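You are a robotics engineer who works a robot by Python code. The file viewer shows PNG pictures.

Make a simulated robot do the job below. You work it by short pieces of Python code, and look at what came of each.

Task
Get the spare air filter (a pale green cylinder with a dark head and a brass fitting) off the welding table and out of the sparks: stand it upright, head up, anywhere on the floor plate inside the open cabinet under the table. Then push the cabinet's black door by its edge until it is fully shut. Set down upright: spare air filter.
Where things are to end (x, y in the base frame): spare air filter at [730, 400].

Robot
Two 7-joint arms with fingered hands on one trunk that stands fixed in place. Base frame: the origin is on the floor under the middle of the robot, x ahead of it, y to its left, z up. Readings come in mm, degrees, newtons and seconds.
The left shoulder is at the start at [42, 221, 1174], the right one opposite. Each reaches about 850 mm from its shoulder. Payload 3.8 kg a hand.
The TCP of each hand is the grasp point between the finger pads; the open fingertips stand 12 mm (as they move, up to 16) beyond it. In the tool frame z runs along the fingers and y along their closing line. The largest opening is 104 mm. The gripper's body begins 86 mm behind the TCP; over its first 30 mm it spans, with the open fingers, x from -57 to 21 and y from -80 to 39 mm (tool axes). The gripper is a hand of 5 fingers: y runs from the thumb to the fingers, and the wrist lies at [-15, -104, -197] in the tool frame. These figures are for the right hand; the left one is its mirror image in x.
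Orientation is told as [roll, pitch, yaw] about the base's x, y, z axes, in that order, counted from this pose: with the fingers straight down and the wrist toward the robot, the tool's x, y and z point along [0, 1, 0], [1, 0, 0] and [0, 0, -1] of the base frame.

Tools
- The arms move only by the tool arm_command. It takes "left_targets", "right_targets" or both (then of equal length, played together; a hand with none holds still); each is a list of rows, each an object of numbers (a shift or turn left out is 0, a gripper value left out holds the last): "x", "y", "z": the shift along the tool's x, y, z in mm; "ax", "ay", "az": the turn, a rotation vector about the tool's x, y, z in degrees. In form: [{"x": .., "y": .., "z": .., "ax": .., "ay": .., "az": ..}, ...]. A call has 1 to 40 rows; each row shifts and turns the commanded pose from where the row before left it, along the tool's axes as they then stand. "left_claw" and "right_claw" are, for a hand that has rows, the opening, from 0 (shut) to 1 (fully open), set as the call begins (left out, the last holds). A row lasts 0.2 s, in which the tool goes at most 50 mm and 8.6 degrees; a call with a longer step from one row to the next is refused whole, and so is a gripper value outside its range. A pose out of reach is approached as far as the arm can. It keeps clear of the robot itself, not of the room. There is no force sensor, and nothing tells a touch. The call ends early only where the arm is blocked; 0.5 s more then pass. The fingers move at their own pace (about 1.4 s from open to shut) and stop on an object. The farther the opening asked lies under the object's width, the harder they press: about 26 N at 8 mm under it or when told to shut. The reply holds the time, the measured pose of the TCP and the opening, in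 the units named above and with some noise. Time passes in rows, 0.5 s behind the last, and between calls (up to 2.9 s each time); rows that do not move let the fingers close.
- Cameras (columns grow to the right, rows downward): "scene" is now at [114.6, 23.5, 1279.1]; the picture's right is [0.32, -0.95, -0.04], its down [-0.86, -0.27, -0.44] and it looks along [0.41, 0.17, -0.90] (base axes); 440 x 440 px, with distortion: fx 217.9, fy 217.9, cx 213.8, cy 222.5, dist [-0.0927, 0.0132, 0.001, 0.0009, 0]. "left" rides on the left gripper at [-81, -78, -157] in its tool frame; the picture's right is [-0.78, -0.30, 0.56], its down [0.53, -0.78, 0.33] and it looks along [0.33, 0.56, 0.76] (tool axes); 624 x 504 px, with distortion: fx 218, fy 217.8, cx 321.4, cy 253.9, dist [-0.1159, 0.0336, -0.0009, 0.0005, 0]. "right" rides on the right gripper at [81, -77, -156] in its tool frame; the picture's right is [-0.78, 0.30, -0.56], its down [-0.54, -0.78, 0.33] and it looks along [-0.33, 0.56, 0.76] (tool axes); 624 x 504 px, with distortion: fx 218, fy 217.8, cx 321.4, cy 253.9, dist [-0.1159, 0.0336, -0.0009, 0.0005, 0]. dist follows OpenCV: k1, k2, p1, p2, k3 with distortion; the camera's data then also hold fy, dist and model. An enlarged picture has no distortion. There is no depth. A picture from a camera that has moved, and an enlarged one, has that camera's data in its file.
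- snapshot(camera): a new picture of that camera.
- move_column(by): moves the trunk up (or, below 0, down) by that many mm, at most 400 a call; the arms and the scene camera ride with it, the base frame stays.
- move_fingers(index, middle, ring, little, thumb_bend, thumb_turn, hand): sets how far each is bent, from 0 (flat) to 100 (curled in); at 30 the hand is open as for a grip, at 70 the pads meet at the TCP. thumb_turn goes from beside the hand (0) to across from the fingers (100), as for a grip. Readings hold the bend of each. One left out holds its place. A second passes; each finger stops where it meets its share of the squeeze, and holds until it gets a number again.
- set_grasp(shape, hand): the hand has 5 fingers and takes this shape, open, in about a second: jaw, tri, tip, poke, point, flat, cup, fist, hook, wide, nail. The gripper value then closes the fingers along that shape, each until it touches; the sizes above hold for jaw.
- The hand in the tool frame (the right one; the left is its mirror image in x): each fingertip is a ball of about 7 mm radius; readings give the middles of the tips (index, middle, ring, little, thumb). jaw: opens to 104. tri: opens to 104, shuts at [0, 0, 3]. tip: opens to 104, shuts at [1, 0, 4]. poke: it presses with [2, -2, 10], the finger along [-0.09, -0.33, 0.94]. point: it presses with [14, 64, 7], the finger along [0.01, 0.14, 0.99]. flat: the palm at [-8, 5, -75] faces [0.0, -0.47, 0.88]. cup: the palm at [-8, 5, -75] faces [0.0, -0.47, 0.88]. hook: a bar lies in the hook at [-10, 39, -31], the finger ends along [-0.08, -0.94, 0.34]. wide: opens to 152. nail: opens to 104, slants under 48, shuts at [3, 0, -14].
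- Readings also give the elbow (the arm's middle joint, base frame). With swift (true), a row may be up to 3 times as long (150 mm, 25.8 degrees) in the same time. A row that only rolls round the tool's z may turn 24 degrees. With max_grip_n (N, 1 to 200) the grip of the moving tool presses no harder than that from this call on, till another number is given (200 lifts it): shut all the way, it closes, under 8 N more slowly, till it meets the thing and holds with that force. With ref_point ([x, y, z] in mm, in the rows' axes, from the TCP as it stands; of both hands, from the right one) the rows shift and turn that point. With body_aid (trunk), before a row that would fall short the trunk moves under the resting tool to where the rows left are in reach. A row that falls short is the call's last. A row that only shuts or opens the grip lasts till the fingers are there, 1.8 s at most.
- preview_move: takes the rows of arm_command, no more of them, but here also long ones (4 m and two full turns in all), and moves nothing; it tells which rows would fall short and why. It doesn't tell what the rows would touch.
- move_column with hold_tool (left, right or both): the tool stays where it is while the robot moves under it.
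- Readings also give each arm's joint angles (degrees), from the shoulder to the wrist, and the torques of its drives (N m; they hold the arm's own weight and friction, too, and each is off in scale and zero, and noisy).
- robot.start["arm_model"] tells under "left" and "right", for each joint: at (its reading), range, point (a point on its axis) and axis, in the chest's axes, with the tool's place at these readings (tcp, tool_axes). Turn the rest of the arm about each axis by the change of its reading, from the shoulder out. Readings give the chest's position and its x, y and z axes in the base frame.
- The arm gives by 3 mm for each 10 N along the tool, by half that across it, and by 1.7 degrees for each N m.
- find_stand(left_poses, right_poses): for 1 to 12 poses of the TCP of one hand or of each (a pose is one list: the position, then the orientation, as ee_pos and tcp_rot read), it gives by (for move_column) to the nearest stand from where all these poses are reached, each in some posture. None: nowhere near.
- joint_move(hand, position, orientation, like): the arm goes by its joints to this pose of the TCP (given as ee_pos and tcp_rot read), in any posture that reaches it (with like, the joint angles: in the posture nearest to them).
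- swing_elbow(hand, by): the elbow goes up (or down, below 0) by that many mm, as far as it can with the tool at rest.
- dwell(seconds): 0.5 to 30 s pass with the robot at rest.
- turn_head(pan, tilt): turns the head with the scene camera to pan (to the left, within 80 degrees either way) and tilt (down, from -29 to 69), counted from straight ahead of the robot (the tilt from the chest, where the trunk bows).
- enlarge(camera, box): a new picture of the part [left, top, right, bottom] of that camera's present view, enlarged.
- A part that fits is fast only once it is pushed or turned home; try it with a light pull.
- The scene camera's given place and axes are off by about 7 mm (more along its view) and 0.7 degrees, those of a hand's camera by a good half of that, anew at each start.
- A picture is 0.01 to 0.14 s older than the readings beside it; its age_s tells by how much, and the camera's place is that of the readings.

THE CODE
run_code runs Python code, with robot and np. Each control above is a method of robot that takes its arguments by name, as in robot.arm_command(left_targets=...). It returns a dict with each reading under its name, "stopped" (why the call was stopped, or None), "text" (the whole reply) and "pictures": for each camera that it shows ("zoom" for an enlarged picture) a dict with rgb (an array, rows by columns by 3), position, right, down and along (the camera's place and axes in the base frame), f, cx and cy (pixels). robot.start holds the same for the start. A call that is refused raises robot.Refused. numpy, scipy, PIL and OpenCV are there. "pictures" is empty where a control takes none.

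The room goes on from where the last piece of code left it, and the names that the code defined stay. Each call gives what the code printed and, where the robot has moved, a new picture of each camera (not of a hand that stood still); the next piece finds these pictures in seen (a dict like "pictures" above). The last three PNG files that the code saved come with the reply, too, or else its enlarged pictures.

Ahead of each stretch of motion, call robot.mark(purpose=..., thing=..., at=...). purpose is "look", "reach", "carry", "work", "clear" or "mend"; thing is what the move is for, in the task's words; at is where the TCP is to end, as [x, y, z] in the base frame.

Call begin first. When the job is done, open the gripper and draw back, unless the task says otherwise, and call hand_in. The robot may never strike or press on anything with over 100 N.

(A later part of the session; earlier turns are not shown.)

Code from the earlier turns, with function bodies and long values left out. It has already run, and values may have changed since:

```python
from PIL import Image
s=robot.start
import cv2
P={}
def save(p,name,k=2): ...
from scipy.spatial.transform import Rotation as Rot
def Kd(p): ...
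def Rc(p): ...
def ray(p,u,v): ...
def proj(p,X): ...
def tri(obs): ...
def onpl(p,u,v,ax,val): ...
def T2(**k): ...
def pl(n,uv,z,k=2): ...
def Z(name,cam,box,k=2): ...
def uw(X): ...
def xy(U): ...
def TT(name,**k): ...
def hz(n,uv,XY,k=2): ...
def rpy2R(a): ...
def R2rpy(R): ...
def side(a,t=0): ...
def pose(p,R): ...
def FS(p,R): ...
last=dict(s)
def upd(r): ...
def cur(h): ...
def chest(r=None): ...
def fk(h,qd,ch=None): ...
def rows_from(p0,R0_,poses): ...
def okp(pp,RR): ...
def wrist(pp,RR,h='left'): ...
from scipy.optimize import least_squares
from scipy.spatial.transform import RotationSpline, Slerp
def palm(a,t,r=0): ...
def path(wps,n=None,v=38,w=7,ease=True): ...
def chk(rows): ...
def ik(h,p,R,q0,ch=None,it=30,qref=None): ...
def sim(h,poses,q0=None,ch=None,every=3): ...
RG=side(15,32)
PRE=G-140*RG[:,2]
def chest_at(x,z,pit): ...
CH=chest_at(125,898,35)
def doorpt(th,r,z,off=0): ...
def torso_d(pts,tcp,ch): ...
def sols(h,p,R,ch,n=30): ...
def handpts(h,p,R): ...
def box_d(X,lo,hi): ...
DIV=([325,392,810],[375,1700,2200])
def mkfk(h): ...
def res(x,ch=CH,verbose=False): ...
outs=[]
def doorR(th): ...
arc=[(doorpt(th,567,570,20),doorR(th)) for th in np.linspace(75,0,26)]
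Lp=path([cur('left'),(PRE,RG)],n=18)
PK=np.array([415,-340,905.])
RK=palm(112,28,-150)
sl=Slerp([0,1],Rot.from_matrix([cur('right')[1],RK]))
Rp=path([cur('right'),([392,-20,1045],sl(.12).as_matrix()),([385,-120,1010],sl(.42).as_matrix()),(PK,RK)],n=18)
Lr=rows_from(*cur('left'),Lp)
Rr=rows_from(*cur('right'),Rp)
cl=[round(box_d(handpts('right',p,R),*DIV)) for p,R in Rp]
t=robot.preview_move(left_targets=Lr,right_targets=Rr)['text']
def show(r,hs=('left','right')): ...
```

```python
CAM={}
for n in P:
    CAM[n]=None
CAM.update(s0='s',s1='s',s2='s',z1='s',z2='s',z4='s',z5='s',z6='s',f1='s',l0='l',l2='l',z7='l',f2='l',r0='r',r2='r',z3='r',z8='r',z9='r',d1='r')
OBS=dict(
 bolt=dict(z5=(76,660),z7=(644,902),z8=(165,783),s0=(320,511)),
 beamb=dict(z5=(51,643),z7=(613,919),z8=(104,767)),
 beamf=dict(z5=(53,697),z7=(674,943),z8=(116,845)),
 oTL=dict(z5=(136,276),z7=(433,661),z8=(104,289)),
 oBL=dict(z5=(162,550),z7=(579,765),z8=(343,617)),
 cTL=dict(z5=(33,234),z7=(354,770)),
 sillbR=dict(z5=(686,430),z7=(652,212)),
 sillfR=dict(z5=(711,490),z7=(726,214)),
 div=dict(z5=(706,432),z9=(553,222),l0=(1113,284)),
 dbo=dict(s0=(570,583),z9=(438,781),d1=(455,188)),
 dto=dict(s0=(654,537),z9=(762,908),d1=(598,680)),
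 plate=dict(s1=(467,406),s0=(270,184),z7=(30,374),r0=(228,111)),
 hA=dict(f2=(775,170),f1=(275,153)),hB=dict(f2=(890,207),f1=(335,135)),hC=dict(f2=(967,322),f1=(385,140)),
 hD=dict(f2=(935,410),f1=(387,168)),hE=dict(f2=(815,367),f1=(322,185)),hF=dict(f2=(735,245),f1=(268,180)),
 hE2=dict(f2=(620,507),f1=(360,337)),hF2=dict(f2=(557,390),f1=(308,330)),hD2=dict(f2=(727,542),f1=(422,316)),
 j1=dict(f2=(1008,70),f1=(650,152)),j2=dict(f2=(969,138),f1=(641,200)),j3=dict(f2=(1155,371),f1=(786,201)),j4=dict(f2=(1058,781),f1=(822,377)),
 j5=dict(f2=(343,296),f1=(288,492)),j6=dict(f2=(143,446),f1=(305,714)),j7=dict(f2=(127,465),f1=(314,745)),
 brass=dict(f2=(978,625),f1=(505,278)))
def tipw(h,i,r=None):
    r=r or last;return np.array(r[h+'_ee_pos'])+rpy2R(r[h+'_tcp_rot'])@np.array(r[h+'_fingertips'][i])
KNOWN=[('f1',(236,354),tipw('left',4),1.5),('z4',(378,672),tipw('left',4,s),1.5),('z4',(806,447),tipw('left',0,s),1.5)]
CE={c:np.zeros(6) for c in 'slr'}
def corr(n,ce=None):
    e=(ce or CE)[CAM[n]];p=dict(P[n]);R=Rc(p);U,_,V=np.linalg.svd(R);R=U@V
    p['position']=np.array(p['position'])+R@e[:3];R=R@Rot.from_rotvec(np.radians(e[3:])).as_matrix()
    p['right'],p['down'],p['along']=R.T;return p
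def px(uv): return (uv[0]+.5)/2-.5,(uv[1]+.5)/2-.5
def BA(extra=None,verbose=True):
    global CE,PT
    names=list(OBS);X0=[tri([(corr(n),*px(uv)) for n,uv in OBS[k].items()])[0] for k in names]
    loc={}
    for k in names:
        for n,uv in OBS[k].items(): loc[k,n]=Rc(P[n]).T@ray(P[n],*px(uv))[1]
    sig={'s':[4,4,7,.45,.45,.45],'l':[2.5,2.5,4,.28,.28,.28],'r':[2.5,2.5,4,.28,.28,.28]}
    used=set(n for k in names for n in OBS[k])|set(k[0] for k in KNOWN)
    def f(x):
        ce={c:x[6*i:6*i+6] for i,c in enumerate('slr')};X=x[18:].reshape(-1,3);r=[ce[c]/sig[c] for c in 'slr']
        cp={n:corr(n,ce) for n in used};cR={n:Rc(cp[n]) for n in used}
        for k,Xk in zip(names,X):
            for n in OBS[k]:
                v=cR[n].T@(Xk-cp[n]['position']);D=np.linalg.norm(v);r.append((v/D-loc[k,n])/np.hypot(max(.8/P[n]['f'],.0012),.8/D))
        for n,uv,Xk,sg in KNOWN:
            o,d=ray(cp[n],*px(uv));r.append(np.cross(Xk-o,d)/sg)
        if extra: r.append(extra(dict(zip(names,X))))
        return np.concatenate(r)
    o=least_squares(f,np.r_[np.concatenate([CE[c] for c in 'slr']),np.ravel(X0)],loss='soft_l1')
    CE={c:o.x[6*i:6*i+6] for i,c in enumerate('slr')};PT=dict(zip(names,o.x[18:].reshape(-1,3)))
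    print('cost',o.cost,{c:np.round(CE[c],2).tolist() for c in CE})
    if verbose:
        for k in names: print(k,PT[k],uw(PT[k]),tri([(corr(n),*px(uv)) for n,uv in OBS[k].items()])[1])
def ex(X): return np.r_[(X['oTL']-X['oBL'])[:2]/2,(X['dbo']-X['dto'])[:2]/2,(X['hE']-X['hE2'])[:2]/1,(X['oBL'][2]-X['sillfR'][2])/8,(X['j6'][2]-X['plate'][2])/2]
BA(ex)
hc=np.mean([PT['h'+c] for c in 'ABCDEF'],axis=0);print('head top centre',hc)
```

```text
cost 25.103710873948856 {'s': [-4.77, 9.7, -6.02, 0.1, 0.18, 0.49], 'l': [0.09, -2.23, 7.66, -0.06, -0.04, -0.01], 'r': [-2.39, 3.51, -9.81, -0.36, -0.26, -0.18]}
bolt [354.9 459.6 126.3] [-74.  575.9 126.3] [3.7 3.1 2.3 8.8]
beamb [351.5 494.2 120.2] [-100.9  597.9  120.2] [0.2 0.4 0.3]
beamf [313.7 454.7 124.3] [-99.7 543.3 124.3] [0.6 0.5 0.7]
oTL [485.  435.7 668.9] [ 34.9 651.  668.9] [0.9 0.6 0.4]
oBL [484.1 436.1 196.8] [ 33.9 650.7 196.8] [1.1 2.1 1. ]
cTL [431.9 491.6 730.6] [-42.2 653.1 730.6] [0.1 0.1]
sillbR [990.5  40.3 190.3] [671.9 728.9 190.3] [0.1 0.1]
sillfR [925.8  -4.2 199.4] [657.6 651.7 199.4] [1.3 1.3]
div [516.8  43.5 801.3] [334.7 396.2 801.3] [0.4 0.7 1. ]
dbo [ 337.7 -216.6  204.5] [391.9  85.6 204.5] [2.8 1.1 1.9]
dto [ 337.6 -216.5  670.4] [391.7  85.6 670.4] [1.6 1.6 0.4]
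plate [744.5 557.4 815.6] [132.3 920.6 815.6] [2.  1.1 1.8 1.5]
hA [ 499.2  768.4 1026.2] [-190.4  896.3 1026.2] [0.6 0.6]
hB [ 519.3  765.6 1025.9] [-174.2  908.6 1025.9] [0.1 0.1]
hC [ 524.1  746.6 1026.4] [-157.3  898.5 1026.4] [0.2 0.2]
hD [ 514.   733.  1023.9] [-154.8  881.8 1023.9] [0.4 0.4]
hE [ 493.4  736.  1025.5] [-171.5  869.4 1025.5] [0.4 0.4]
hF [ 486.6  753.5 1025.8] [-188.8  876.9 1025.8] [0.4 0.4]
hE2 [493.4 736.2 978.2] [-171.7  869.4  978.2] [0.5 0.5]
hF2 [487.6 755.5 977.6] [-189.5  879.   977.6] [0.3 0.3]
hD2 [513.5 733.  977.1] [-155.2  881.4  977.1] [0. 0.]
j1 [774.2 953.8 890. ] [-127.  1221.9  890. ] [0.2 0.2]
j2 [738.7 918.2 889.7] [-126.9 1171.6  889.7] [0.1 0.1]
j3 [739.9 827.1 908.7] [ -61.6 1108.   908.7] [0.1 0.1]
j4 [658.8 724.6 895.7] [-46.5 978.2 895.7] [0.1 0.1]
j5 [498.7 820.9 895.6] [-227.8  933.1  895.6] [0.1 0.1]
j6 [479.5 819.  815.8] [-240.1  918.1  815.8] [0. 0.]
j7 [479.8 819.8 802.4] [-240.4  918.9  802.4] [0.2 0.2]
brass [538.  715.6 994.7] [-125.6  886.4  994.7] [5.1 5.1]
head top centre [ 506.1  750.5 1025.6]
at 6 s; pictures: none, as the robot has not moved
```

```python
def over(n,polys,name,k=2,gamma=1):
    im=np.array(Image.fromarray(P[n]['rgb']).resize((P[n]['rgb'].shape[1]*k,P[n]['rgb'].shape[0]*k),Image.LANCZOS))
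    if gamma!=1: im=(255*(im/255.)**gamma).astype(np.uint8)
    im=np.ascontiguousarray(im);p=corr(n)
    for X in polys:
        X=np.array(X,float);X=np.vstack([np.linspace(X[i],X[i+1],8) for i in range(len(X)-1)])
        uv=(proj(p,X)+.5)*k-.5;uv=uv[np.isfinite(uv).all(1)&(np.abs(uv)<5000).all(1)]
        if len(uv)>1: cv2.polylines(im,[np.round(uv*16).astype(np.int32)],False,(255,0,255),1,cv2.LINE_AA,4)
    Image.fromarray(im).save(name)
def circ(c,r,z): a=np.linspace(0,2*np.pi,25);return np.c_[c[0]+r*np.cos(a),c[1]+r*np.sin(a),a*0+z]
FC=hc[:2];m=[circ(FC,25,z) for z in (802,860,920,977)]
over('f1',m,'a.png');over('f2',m,'b.png')
```

```text
at 6 s; pictures: a.png, b.png
```

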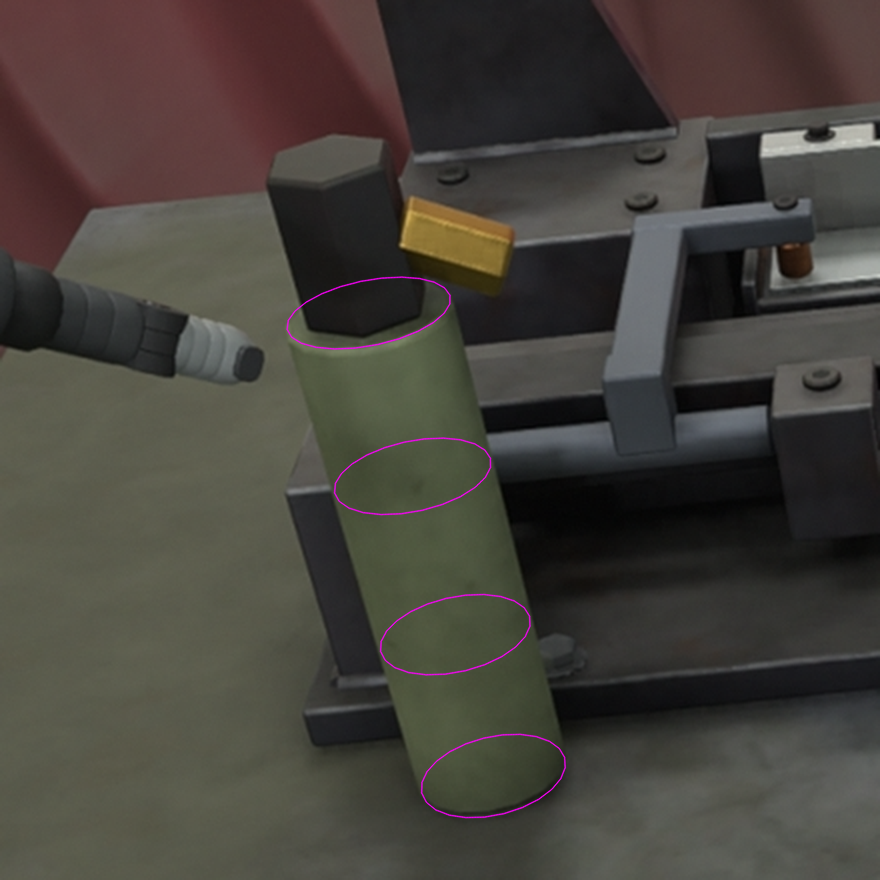

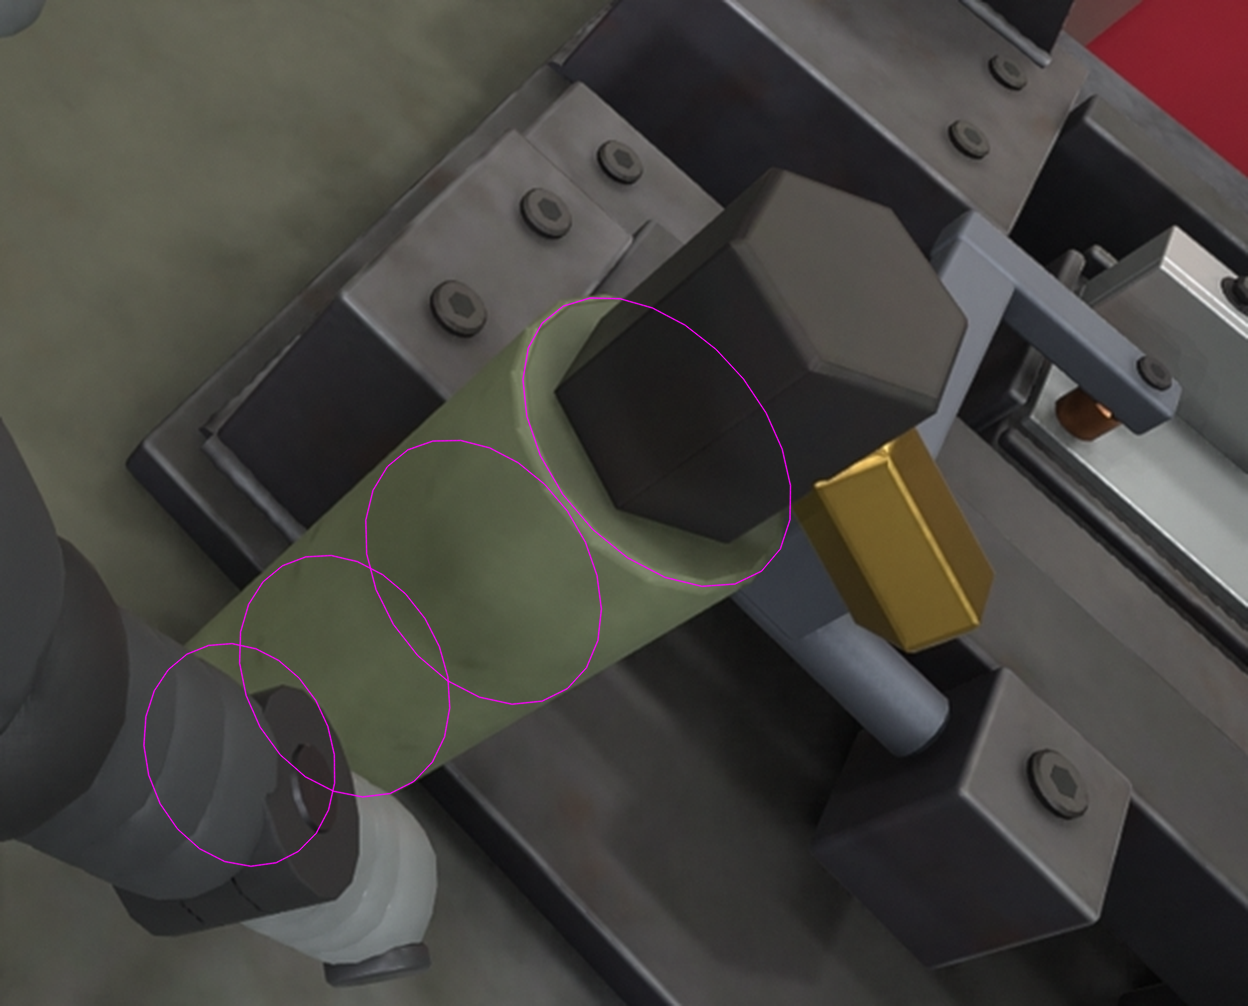

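```python
RG=side(15,30);fw=np.array([np.cos(np.radians(15)),np.sin(np.radians(15)),0])
G=np.array([505.6,750.4,951.])-1*fw
Lp=path([cur('left'),(G-65*RG[:,2],RG),(G,RG)],n=7)
Lr=rows_from(*cur('left'),Lp);print(chk(Lr))
robot.mark(purpose='reach',thing='spare air filter',at=[float(v) for v in G])
r=robot.arm_command(left_targets=Lr,left_claw=0.88);show(r,['left']);print(r['left_fingertips'],G)
P['l3']=robot.snapshot(camera='left')['pictures']['left'];CAM['l3']='l'
Z('g1','left',[250,210,470,410]);CAM['g1']='l'
over('g1',[circ(FC,25,z) for z in (804,860,920,976)],'g1.png')
Z('g2','scene',[110,145,200,235]);CAM['g2']='s'
```

```text
(7, np.float64(23.620741514511064), np.float64(0.9079400855373991))
t 7.5 stopped None
left [502.8, 750.6, 954.1] [-60.0, -0.1, 105.0] w 93.1 q [28.1, 24.5, 45.6, 80.2, -7.0, -46.2, 78.2] elb [157.3, 360.0, 945.8] tq [9.66, 10.45, 0.47, 7.09, -0.18, 1.22, -0.05]
chest [3.6, 0.4, 1178.0] [[0.9936, 0.0, -0.1129], [0.0, 1.0, 0.0], [0.1129, 0.0, 0.9936]] [-250.0, 206.0]
[[-6.0, 51.9, 4.2], [10.5, 53.2, 3.6], [26.8, 53.8, 0.1], [42.2, 54.3, -16.8], [0.5, -53.7, 3.1]] [504.6 750.1 951. ]
at 7 s; pictures: scene, left, g1.png, g2.png
```

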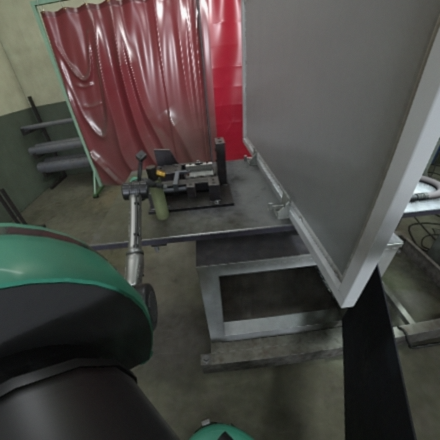

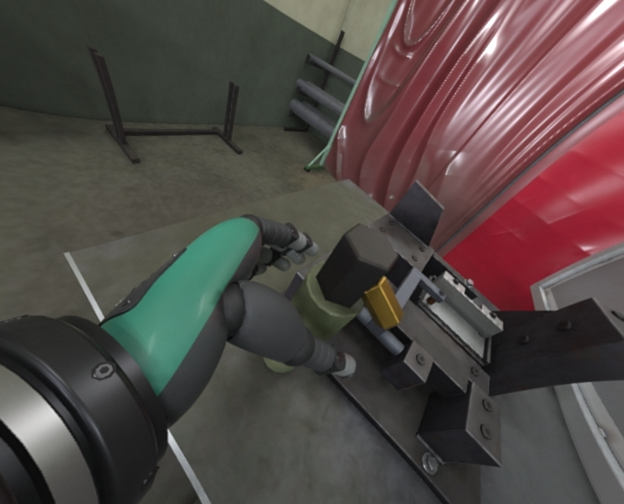

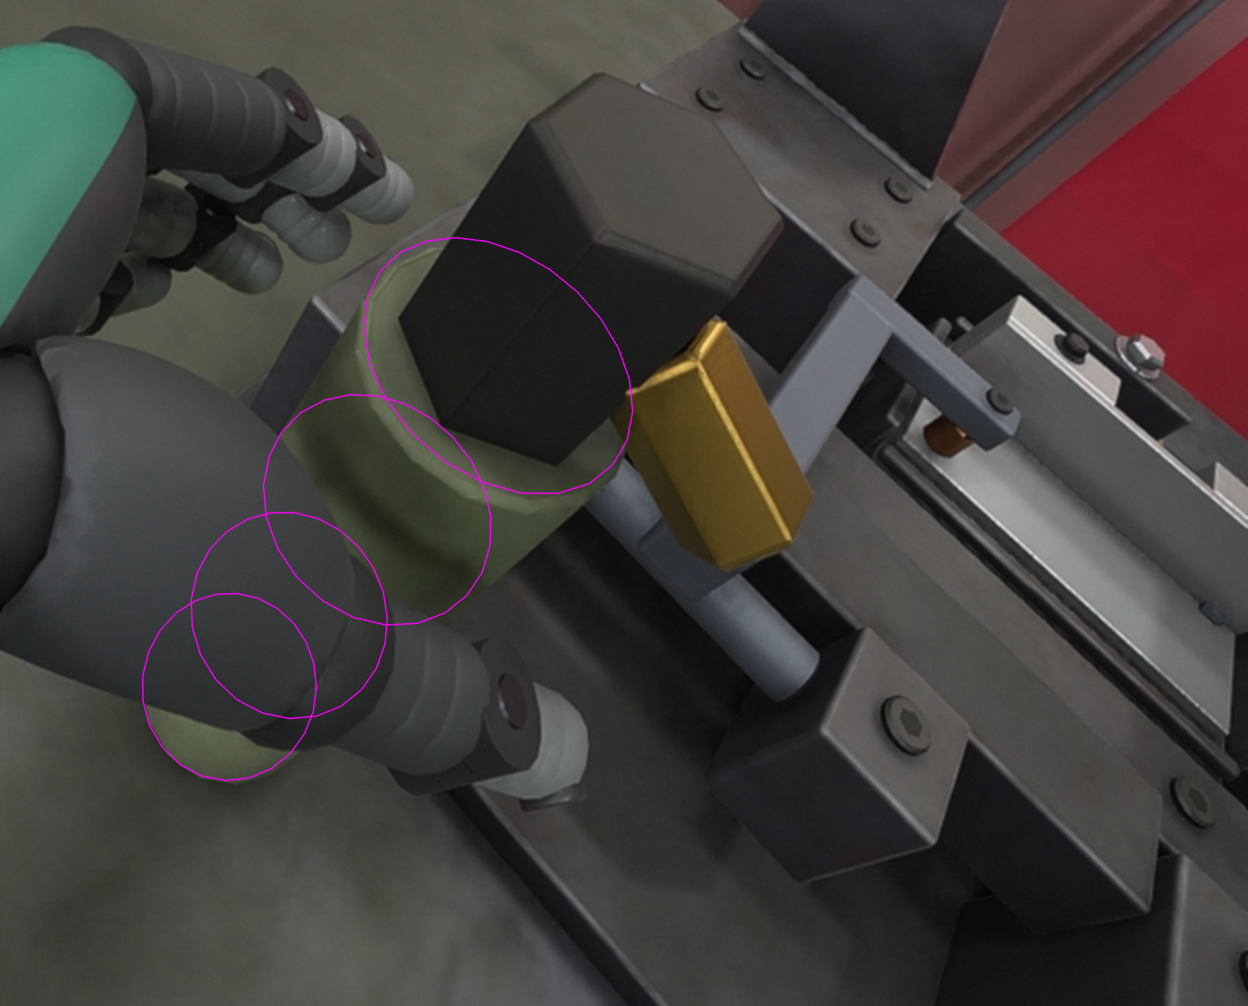

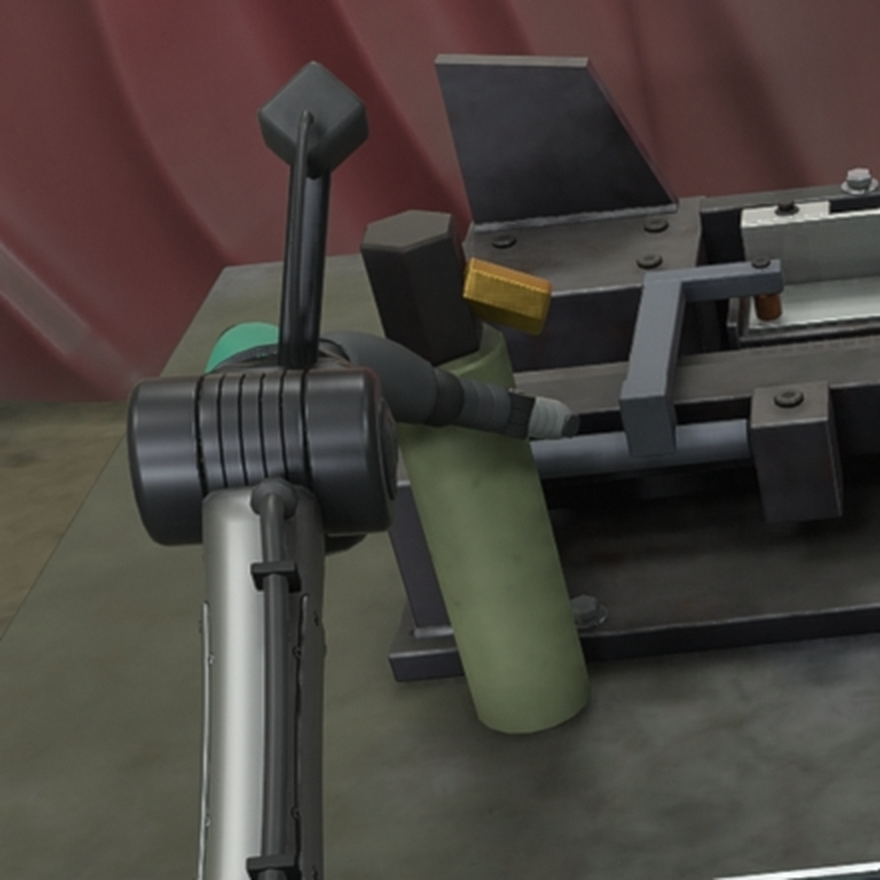

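```python
r=robot.arm_command(left_targets=[dict(z=2.0)]+[dict(z=0.0)]*5,left_claw=0.0);show(r,['left']);print(r['left_fingertips'],r['left_bend'])
GR=dict(r)
Z('g3','left',[250,210,470,410]);CAM['g3']='l'
over('g3',[circ(FC,25,z) for z in (804,860,920,976)],'g3.png')
Z('g4','scene',[110,145,200,235]);CAM['g4']='s'
over('g4',[circ(FC,25,z) for z in (804,860,920,976)],'g4.png')
```

```text
t 9.1 stopped None
left [502.3, 750.3, 952.7] [-60.0, -0.1, 105.1] w 58.2 q [28.2, 24.5, 45.6, 79.8, -7.1, -45.9, 78.2] elb [156.9, 362.2, 941.6] tq [10.49, 10.89, 0.16, 6.58, 0.02, 1.27, -0.1]
chest [3.7, 0.5, 1178.0] [[0.9936, 0.0, -0.113], [-0.0001, 1.0, -0.0001], [0.113, 0.0001, 0.9936]] [-250.0, 206.0]
[[-5.7, 29.5, 4.6], [10.7, 31.7, 3.9], [27.3, 30.9, 0.1], [42.6, 32.9, -11.9], [-0.2, -41.4, 4.2]] [52.0, 52.0, 52.0, 52.0, 43.0, 99.0]
at 9 s; pictures: scene, left, g3.png, g4.png
```

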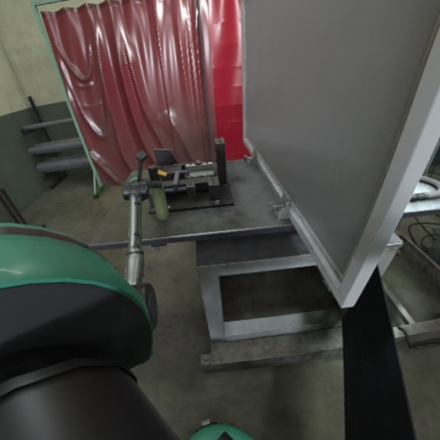

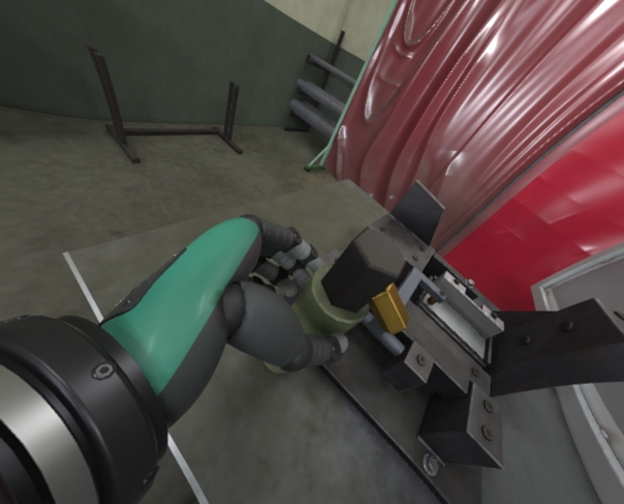

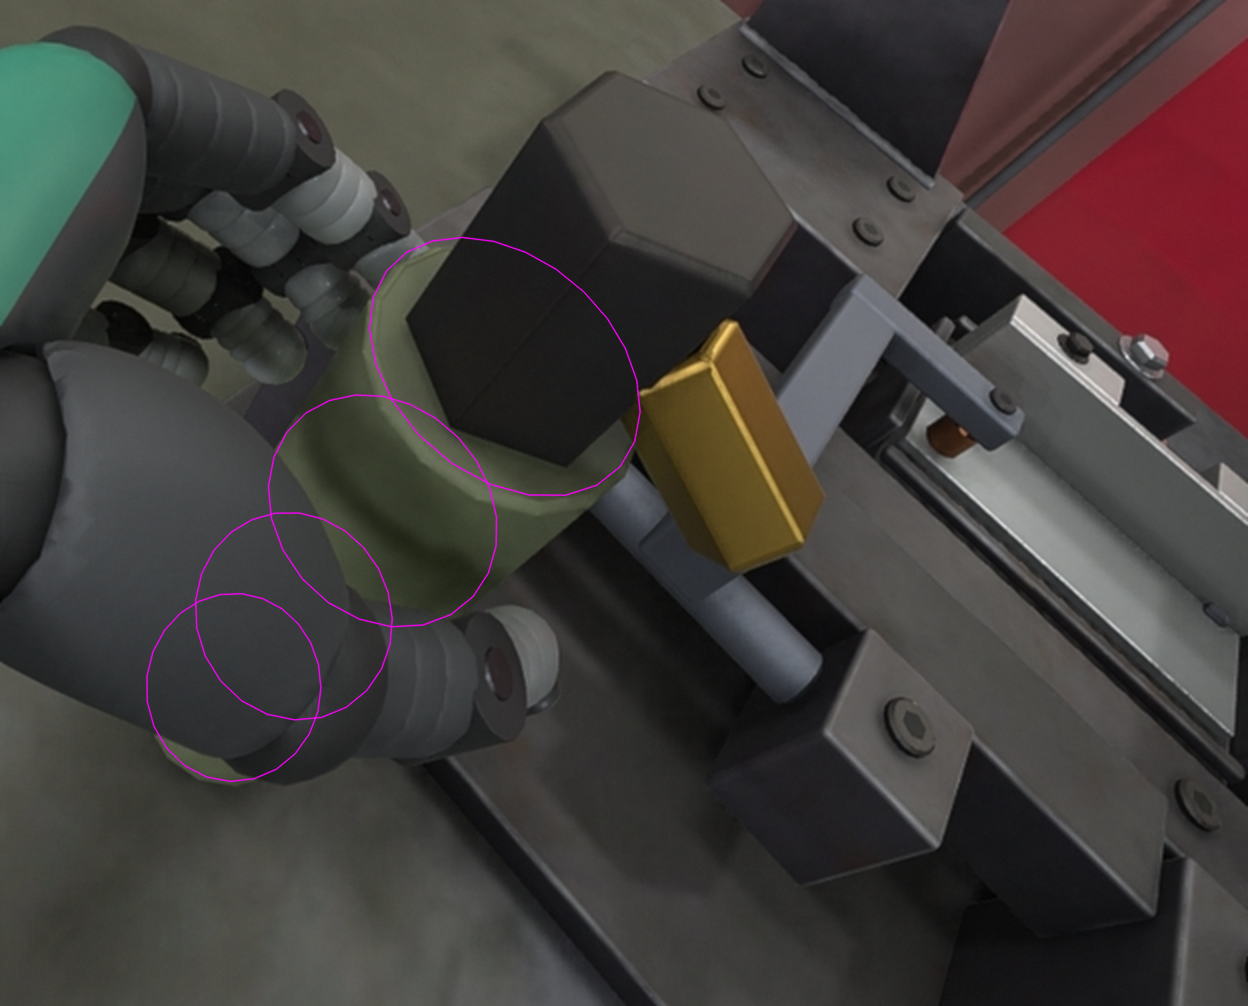

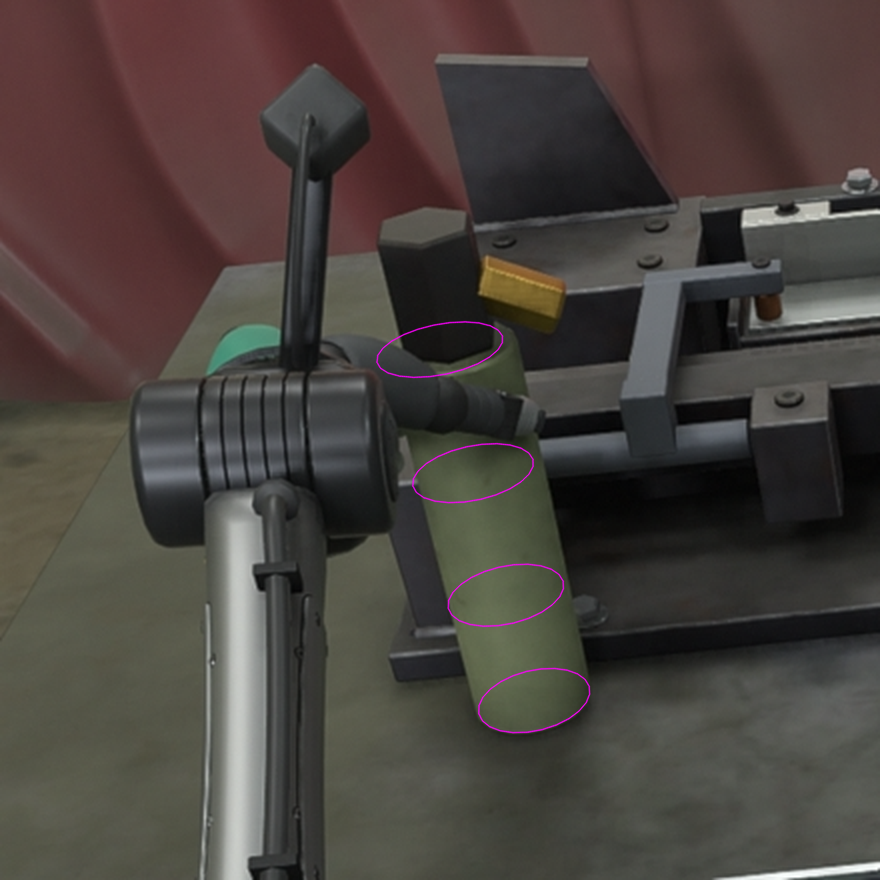

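```python
r=robot.snapshot(camera='left');print(r['text'])
Z('g3','left',[250,210,470,410])
over('g3',[circ(FC,25,z) for z in (804,860,920,976)],'g3.png')
Z('g4','scene',[110,145,200,235])
over('g4',[circ(FC,25,z) for z in (804,860,920,976)],'g4.png')
```

```text
taken
at 9 s; pictures: g3.png, g4.png
```

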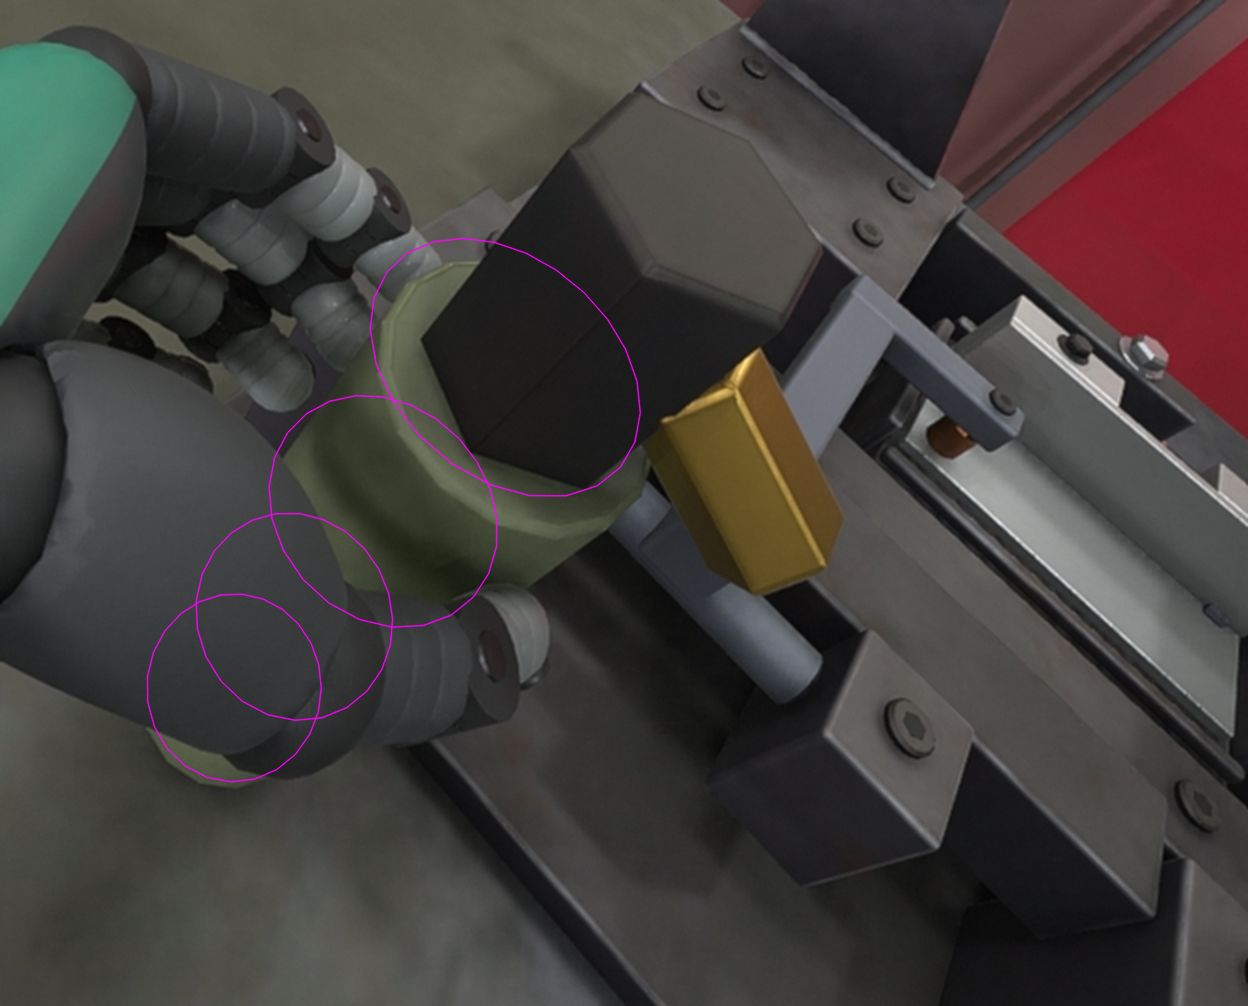

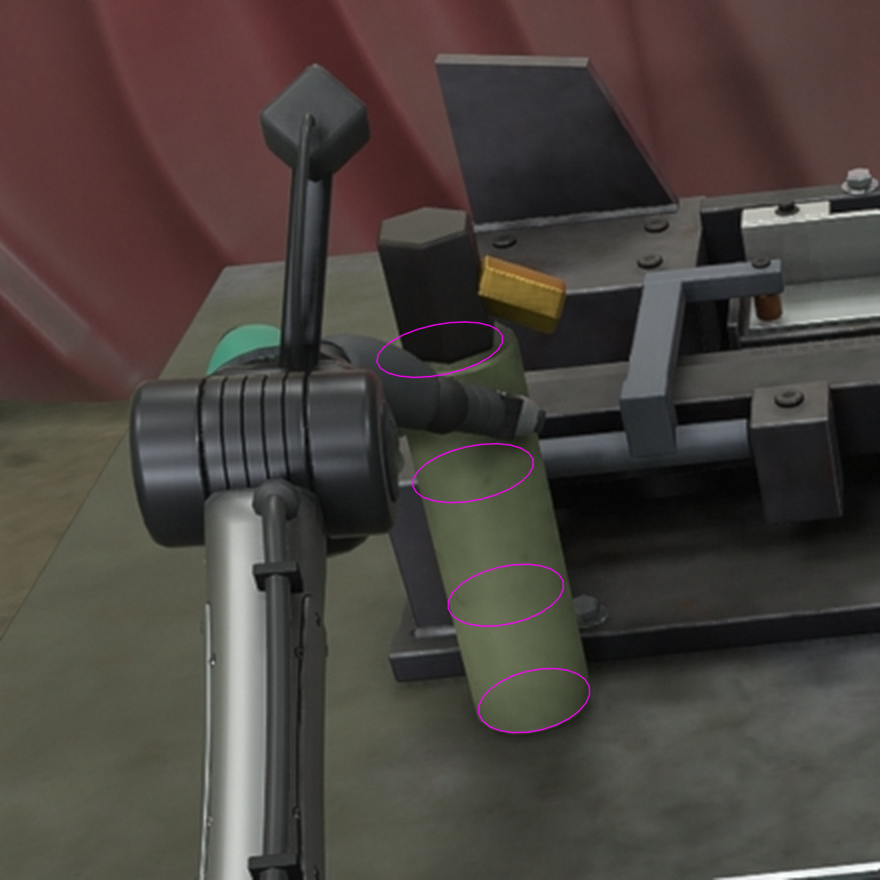

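```python
r=robot.dwell(seconds=0.8);show(r,['left']);print(r['left_fingertips'],r['left_bend'])
GR=dict(r)
Z('g4','scene',[110,145,200,235])
over('g4',[circ(FC,25,z) for z in (804,860,920,976)],'g4.png')
Z('g3','left',[250,210,470,410])
over('g3',[circ(FC,25,z) for z in (804,860,920,976)],'g3.png')
```

```text
t 10.3 stopped None
left [502.1, 750.2, 952.5] [-59.9, -0.2, 105.1] w 41.9 q [28.2, 24.5, 45.6, 79.8, -7.1, -45.9, 78.2] elb [156.9, 362.2, 941.6] tq [10.44, 10.26, 0.02, 7.22, 0.05, 1.47, 0.01]
chest [3.6, 0.5, 1178.0] [[0.9936, 0.0, -0.1129], [0.0, 1.0, -0.0001], [0.1129, 0.0001, 0.9936]] [-250.0, 206.0]
[[-5.8, 29.2, 3.5], [11.0, 28.1, 3.5], [27.6, 22.4, -0.6], [42.9, 24.6, -11.9], [0.4, -29.4, 2.7]] [53.0, 54.0, 59.0, 58.0, 55.0, 100.0]
at 10 s; pictures: scene, left, g4.png, g3.png
```

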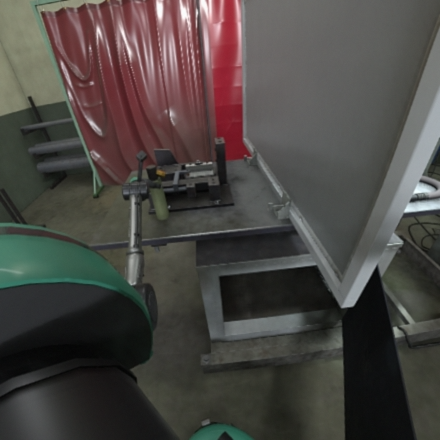

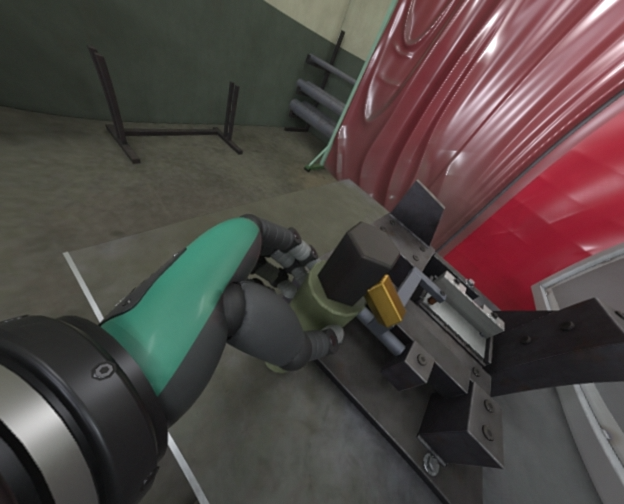

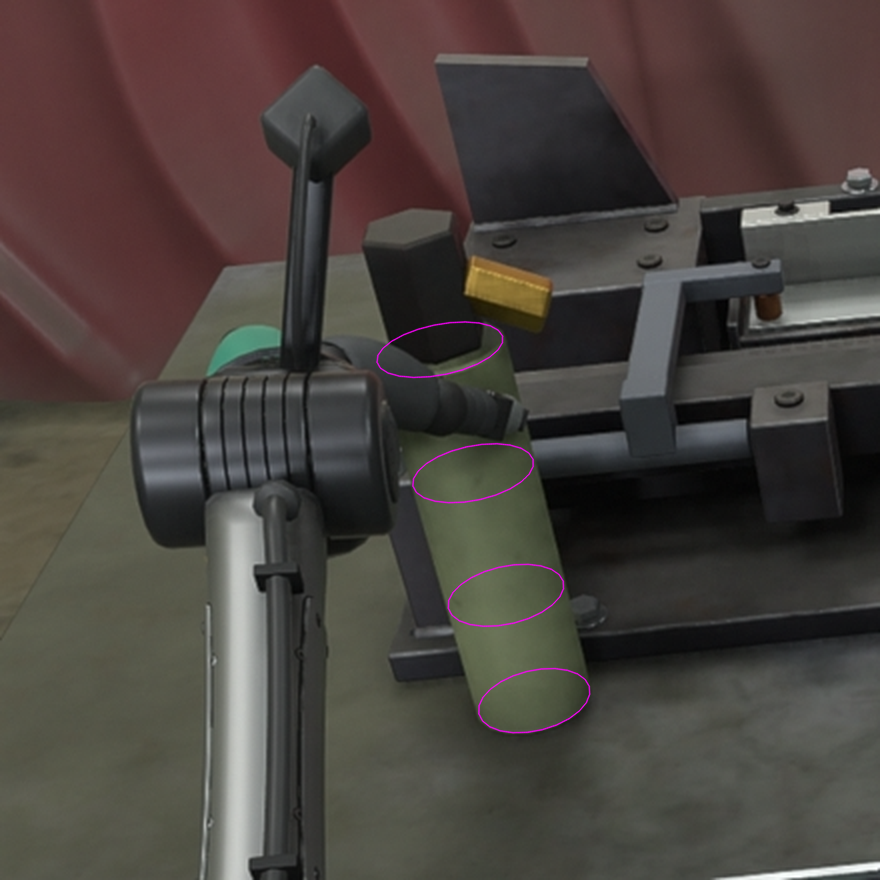

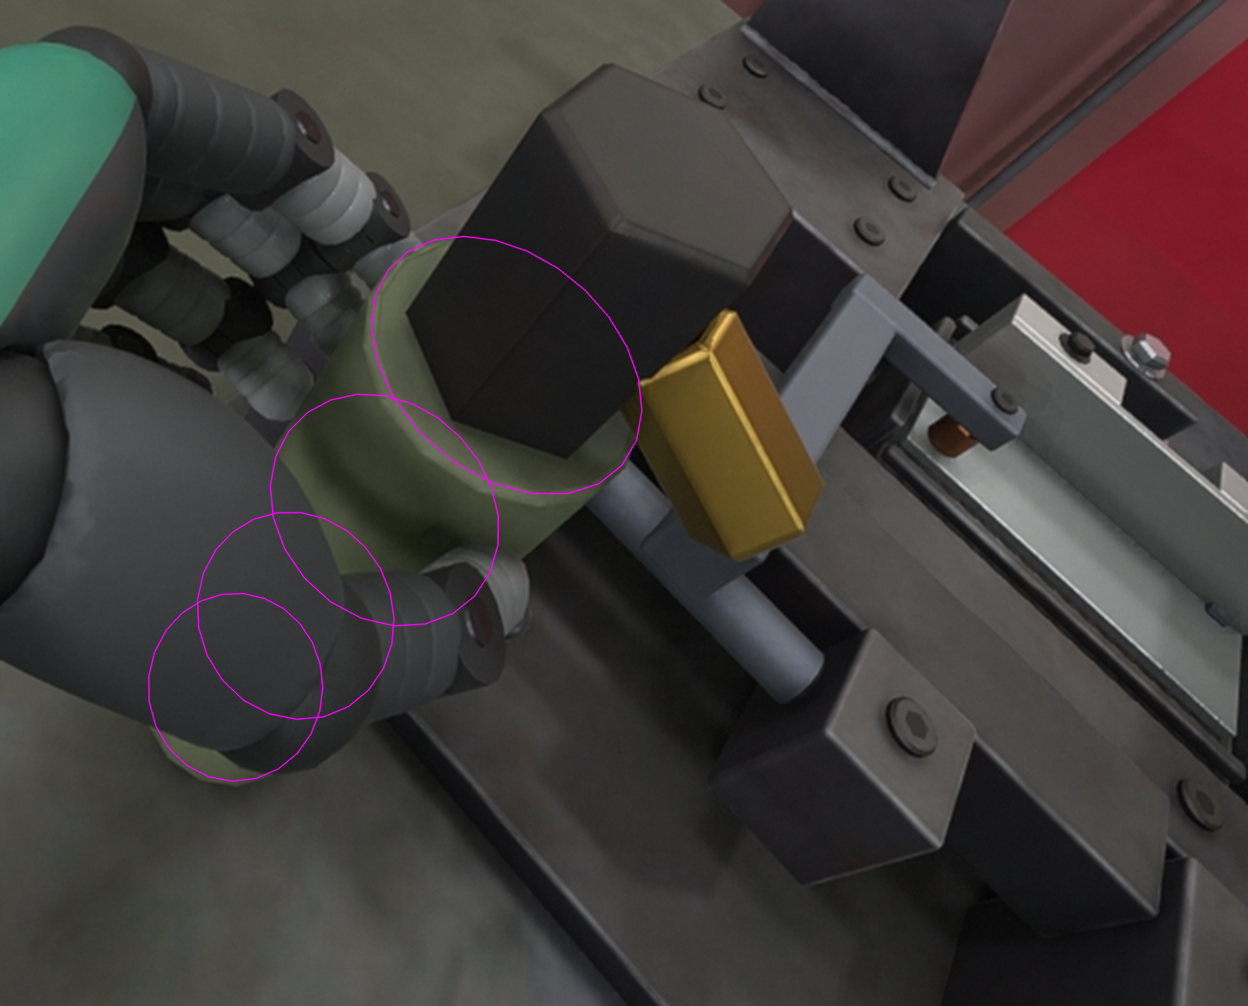

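```python
def TC(name,**k):
    X,e=tri([(corr(n),*px(uv)) for n,uv in k.items()]);print(name,'xyz',X,'uwz',uw(X),'err',e);return X
TC('estop',r0=(248,850),d1=(488,768))
for nm,uv in dict(kneeL=(475,920),kneeR=(690,705)).items():
    print(nm,[onpl(corr('d1'),*px(uv),1,y) for y in ((100,130) if nm=='kneeL' else (-100,-130))])
for nm,uv in dict(k2L=(250,358),k2R=(308,305)).items():
    print(nm,[onpl(corr('r2'),*uv,1,y) for y in ((100,130) if nm=='k2L' else (-100,-130))])
p0,R0_=cur('left');U0=uw(p0)
wp=[(p0,R0_),(xy(U0+[2,-12,28]),RG),(xy([-125,760,992]),side(12,30)),(xy([-20,615,965]),side(5,30)),(xy([60,565,895]),side(0,30)),(xy([100,555,800]),side(-4,30))]
Lp=path(wp,v=34);Lr=rows_from(p0,R0_,Lp);print(chk(Lr))
sim('left',Lp,every=2)
TAB=([-700,748,770],[1200,1700,804]);CAB=([-45,648,120],[740,1400,735])
def filt(p): return np.vstack([circ(p,26,z) for z in p[2]+np.array([-149,-100,-50,0,50,75])])
print([(round(box_d(filt(p),*TAB)),round(box_d(np.vstack([filt(p),handpts('left',p,R)]),*CAB))) for p,R in Lp])
print(robot.preview_move(left_targets=Lr)['text'])
```

```text
estop xyz [ 80.3 137.8 268. ] uwz [-40.7 154.2 268. ] err [0.4 0.4]
kneeL [array([147.8, 100. , 478.4]), array([123.2, 130. , 447.5])]
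kneeR [array([ 123.4, -100. ,  450.5]), array([ 166.1, -130. ,  503.8])]
k2L [array([154.6, 100. , 750. ]), array([130.4, 130. , 734.9])]
k2R [array([  71.3, -100. ,  682. ]), array([ 118.9, -130. ,  713.2])]
(19, np.float64(37.16155273856848), np.float64(1.3772512499806575))
0 [500. 747. 966.] q [ 28.  24.  46.  83.  -7. -48.  78.] e0.0 elb [157. 361. 942.] wr [ 355.  600. 1051.]
2 [482. 715. 987.] q [ 24.  21.  46.  94.  -5. -55.  77.] e0.0 elb [143. 345. 927.] wr [ 334.  570. 1072.]
4 [455. 648. 992.] q [ 17.  12.  46. 112.  -6. -61.  77.] e0.0 elb [114. 304. 901.] wr [ 304.  507. 1077.]
6 [439. 584. 990.] q [ 11.   4.  43. 124.  -8. -64.  77.] e0.0 elb [ 88. 262. 887.] wr [ 283.  449. 1076.]
8 [427. 518. 981.] q [  5.  -5.  38. 134. -12. -64.  78.] e0.0 elb [ 57. 216. 881.] wr [ 265.  390. 1067.]
10 [421. 457. 967.] q [ -2. -14.  30. 140. -18. -60.  79.] e0.0 elb [ 24. 168. 886.] wr [ 253.  336. 1053.]
12 [428. 400. 939.] q [ -9. -22.  21. 141. -27. -51.  82.] e0.0 elb [ -3. 124. 901.] wr [ 255.  287. 1024.]
14 [443. 356. 893.] q [-14. -23.  14. 134. -36. -43.  91.] e0.1 elb [-27. 114. 910.] wr [264. 251. 978.]
16 [456. 330. 836.] q [-16. -23.  12. 125. -42. -34.  99.] e0.2 elb [-34. 113. 912.] wr [273. 234. 922.]
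18 [463. 322. 800.] q [-15. -23.  14. 118. -46. -28. 104.] e0.2 elb [-29. 114. 910.] wr [278. 230. 886.]
[(13, 132), (28, 141), (34, 139), (37, 133), (39, 126), (39, 118), (37, 111), (43, 103), (61, 97), (82, 91), (103, 83), (121, 76), (137, 66), (149, 59), (158, 58), (163, 63), (167, 67), (168, 55), (167, 51)]
every row is in reach
left fingertips at the last pose, as now bent (base frame): [[476.0, 350.0, 804.0], [467.0, 349.0, 789.0], [455.0, 345.0, 776.0], [437.0, 348.0, 769.0], [468.0, 291.0, 799.0]]
at 10 s; pictures: scene
```

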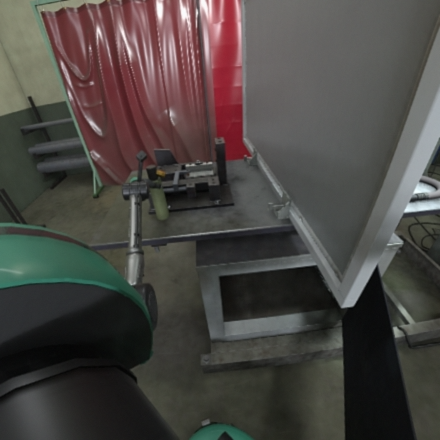

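```python
robot.mark(purpose='carry',thing='spare air filter',at=[float(v) for v in Lp[2][0]])
r=robot.arm_command(left_targets=Lr[:3]);show(r,['left']);print(r['left_fingertips'],r['left_bend'])
def held(r=None):
    r=r or last;p,R=np.array(r['left_ee_pos']),rpy2R(r['left_tcp_rot']);pg,Rg=np.array(GR['left_ee_pos']),rpy2R(GR['left_tcp_rot'])
    return [(circ(FC,24.5,z)-pg)@Rg@R.T+p for z in (804,860,920,976)]
Z('g4','scene',[100,140,200,240]);over('g4',held(),'g4.png')
Z('g3','left',[250,210,470,410]);over('g3',held(),'g3.png')
```

```text
t 12.0 stopped None
left [484.1, 714.6, 986.7] [-60.2, 0.1, 104.2] w 38.5 q [24.1, 21.1, 46.1, 93.9, -5.5, -55.0, 77.5] elb [144.3, 345.1, 928.7] tq [11.88, 12.47, 0.45, 8.69, 0.03, 2.17, 0.09]
chest [2.8, 1.2, 1179.4] [[0.9936, -0.0001, -0.1128], [0.0, 1.0, -0.0006], [0.1128, 0.0006, 0.9936]] [-250.0, 206.0]
[[-6.0, 27.4, 3.6], [10.7, 27.4, 4.0], [28.8, 21.4, 0.1], [42.7, 23.0, -11.8], [0.3, -30.9, 3.0]] [54.0, 55.0, 60.0, 59.0, 55.0, 100.0]
at 12 s; pictures: scene, left, g4.png, g3.png
```

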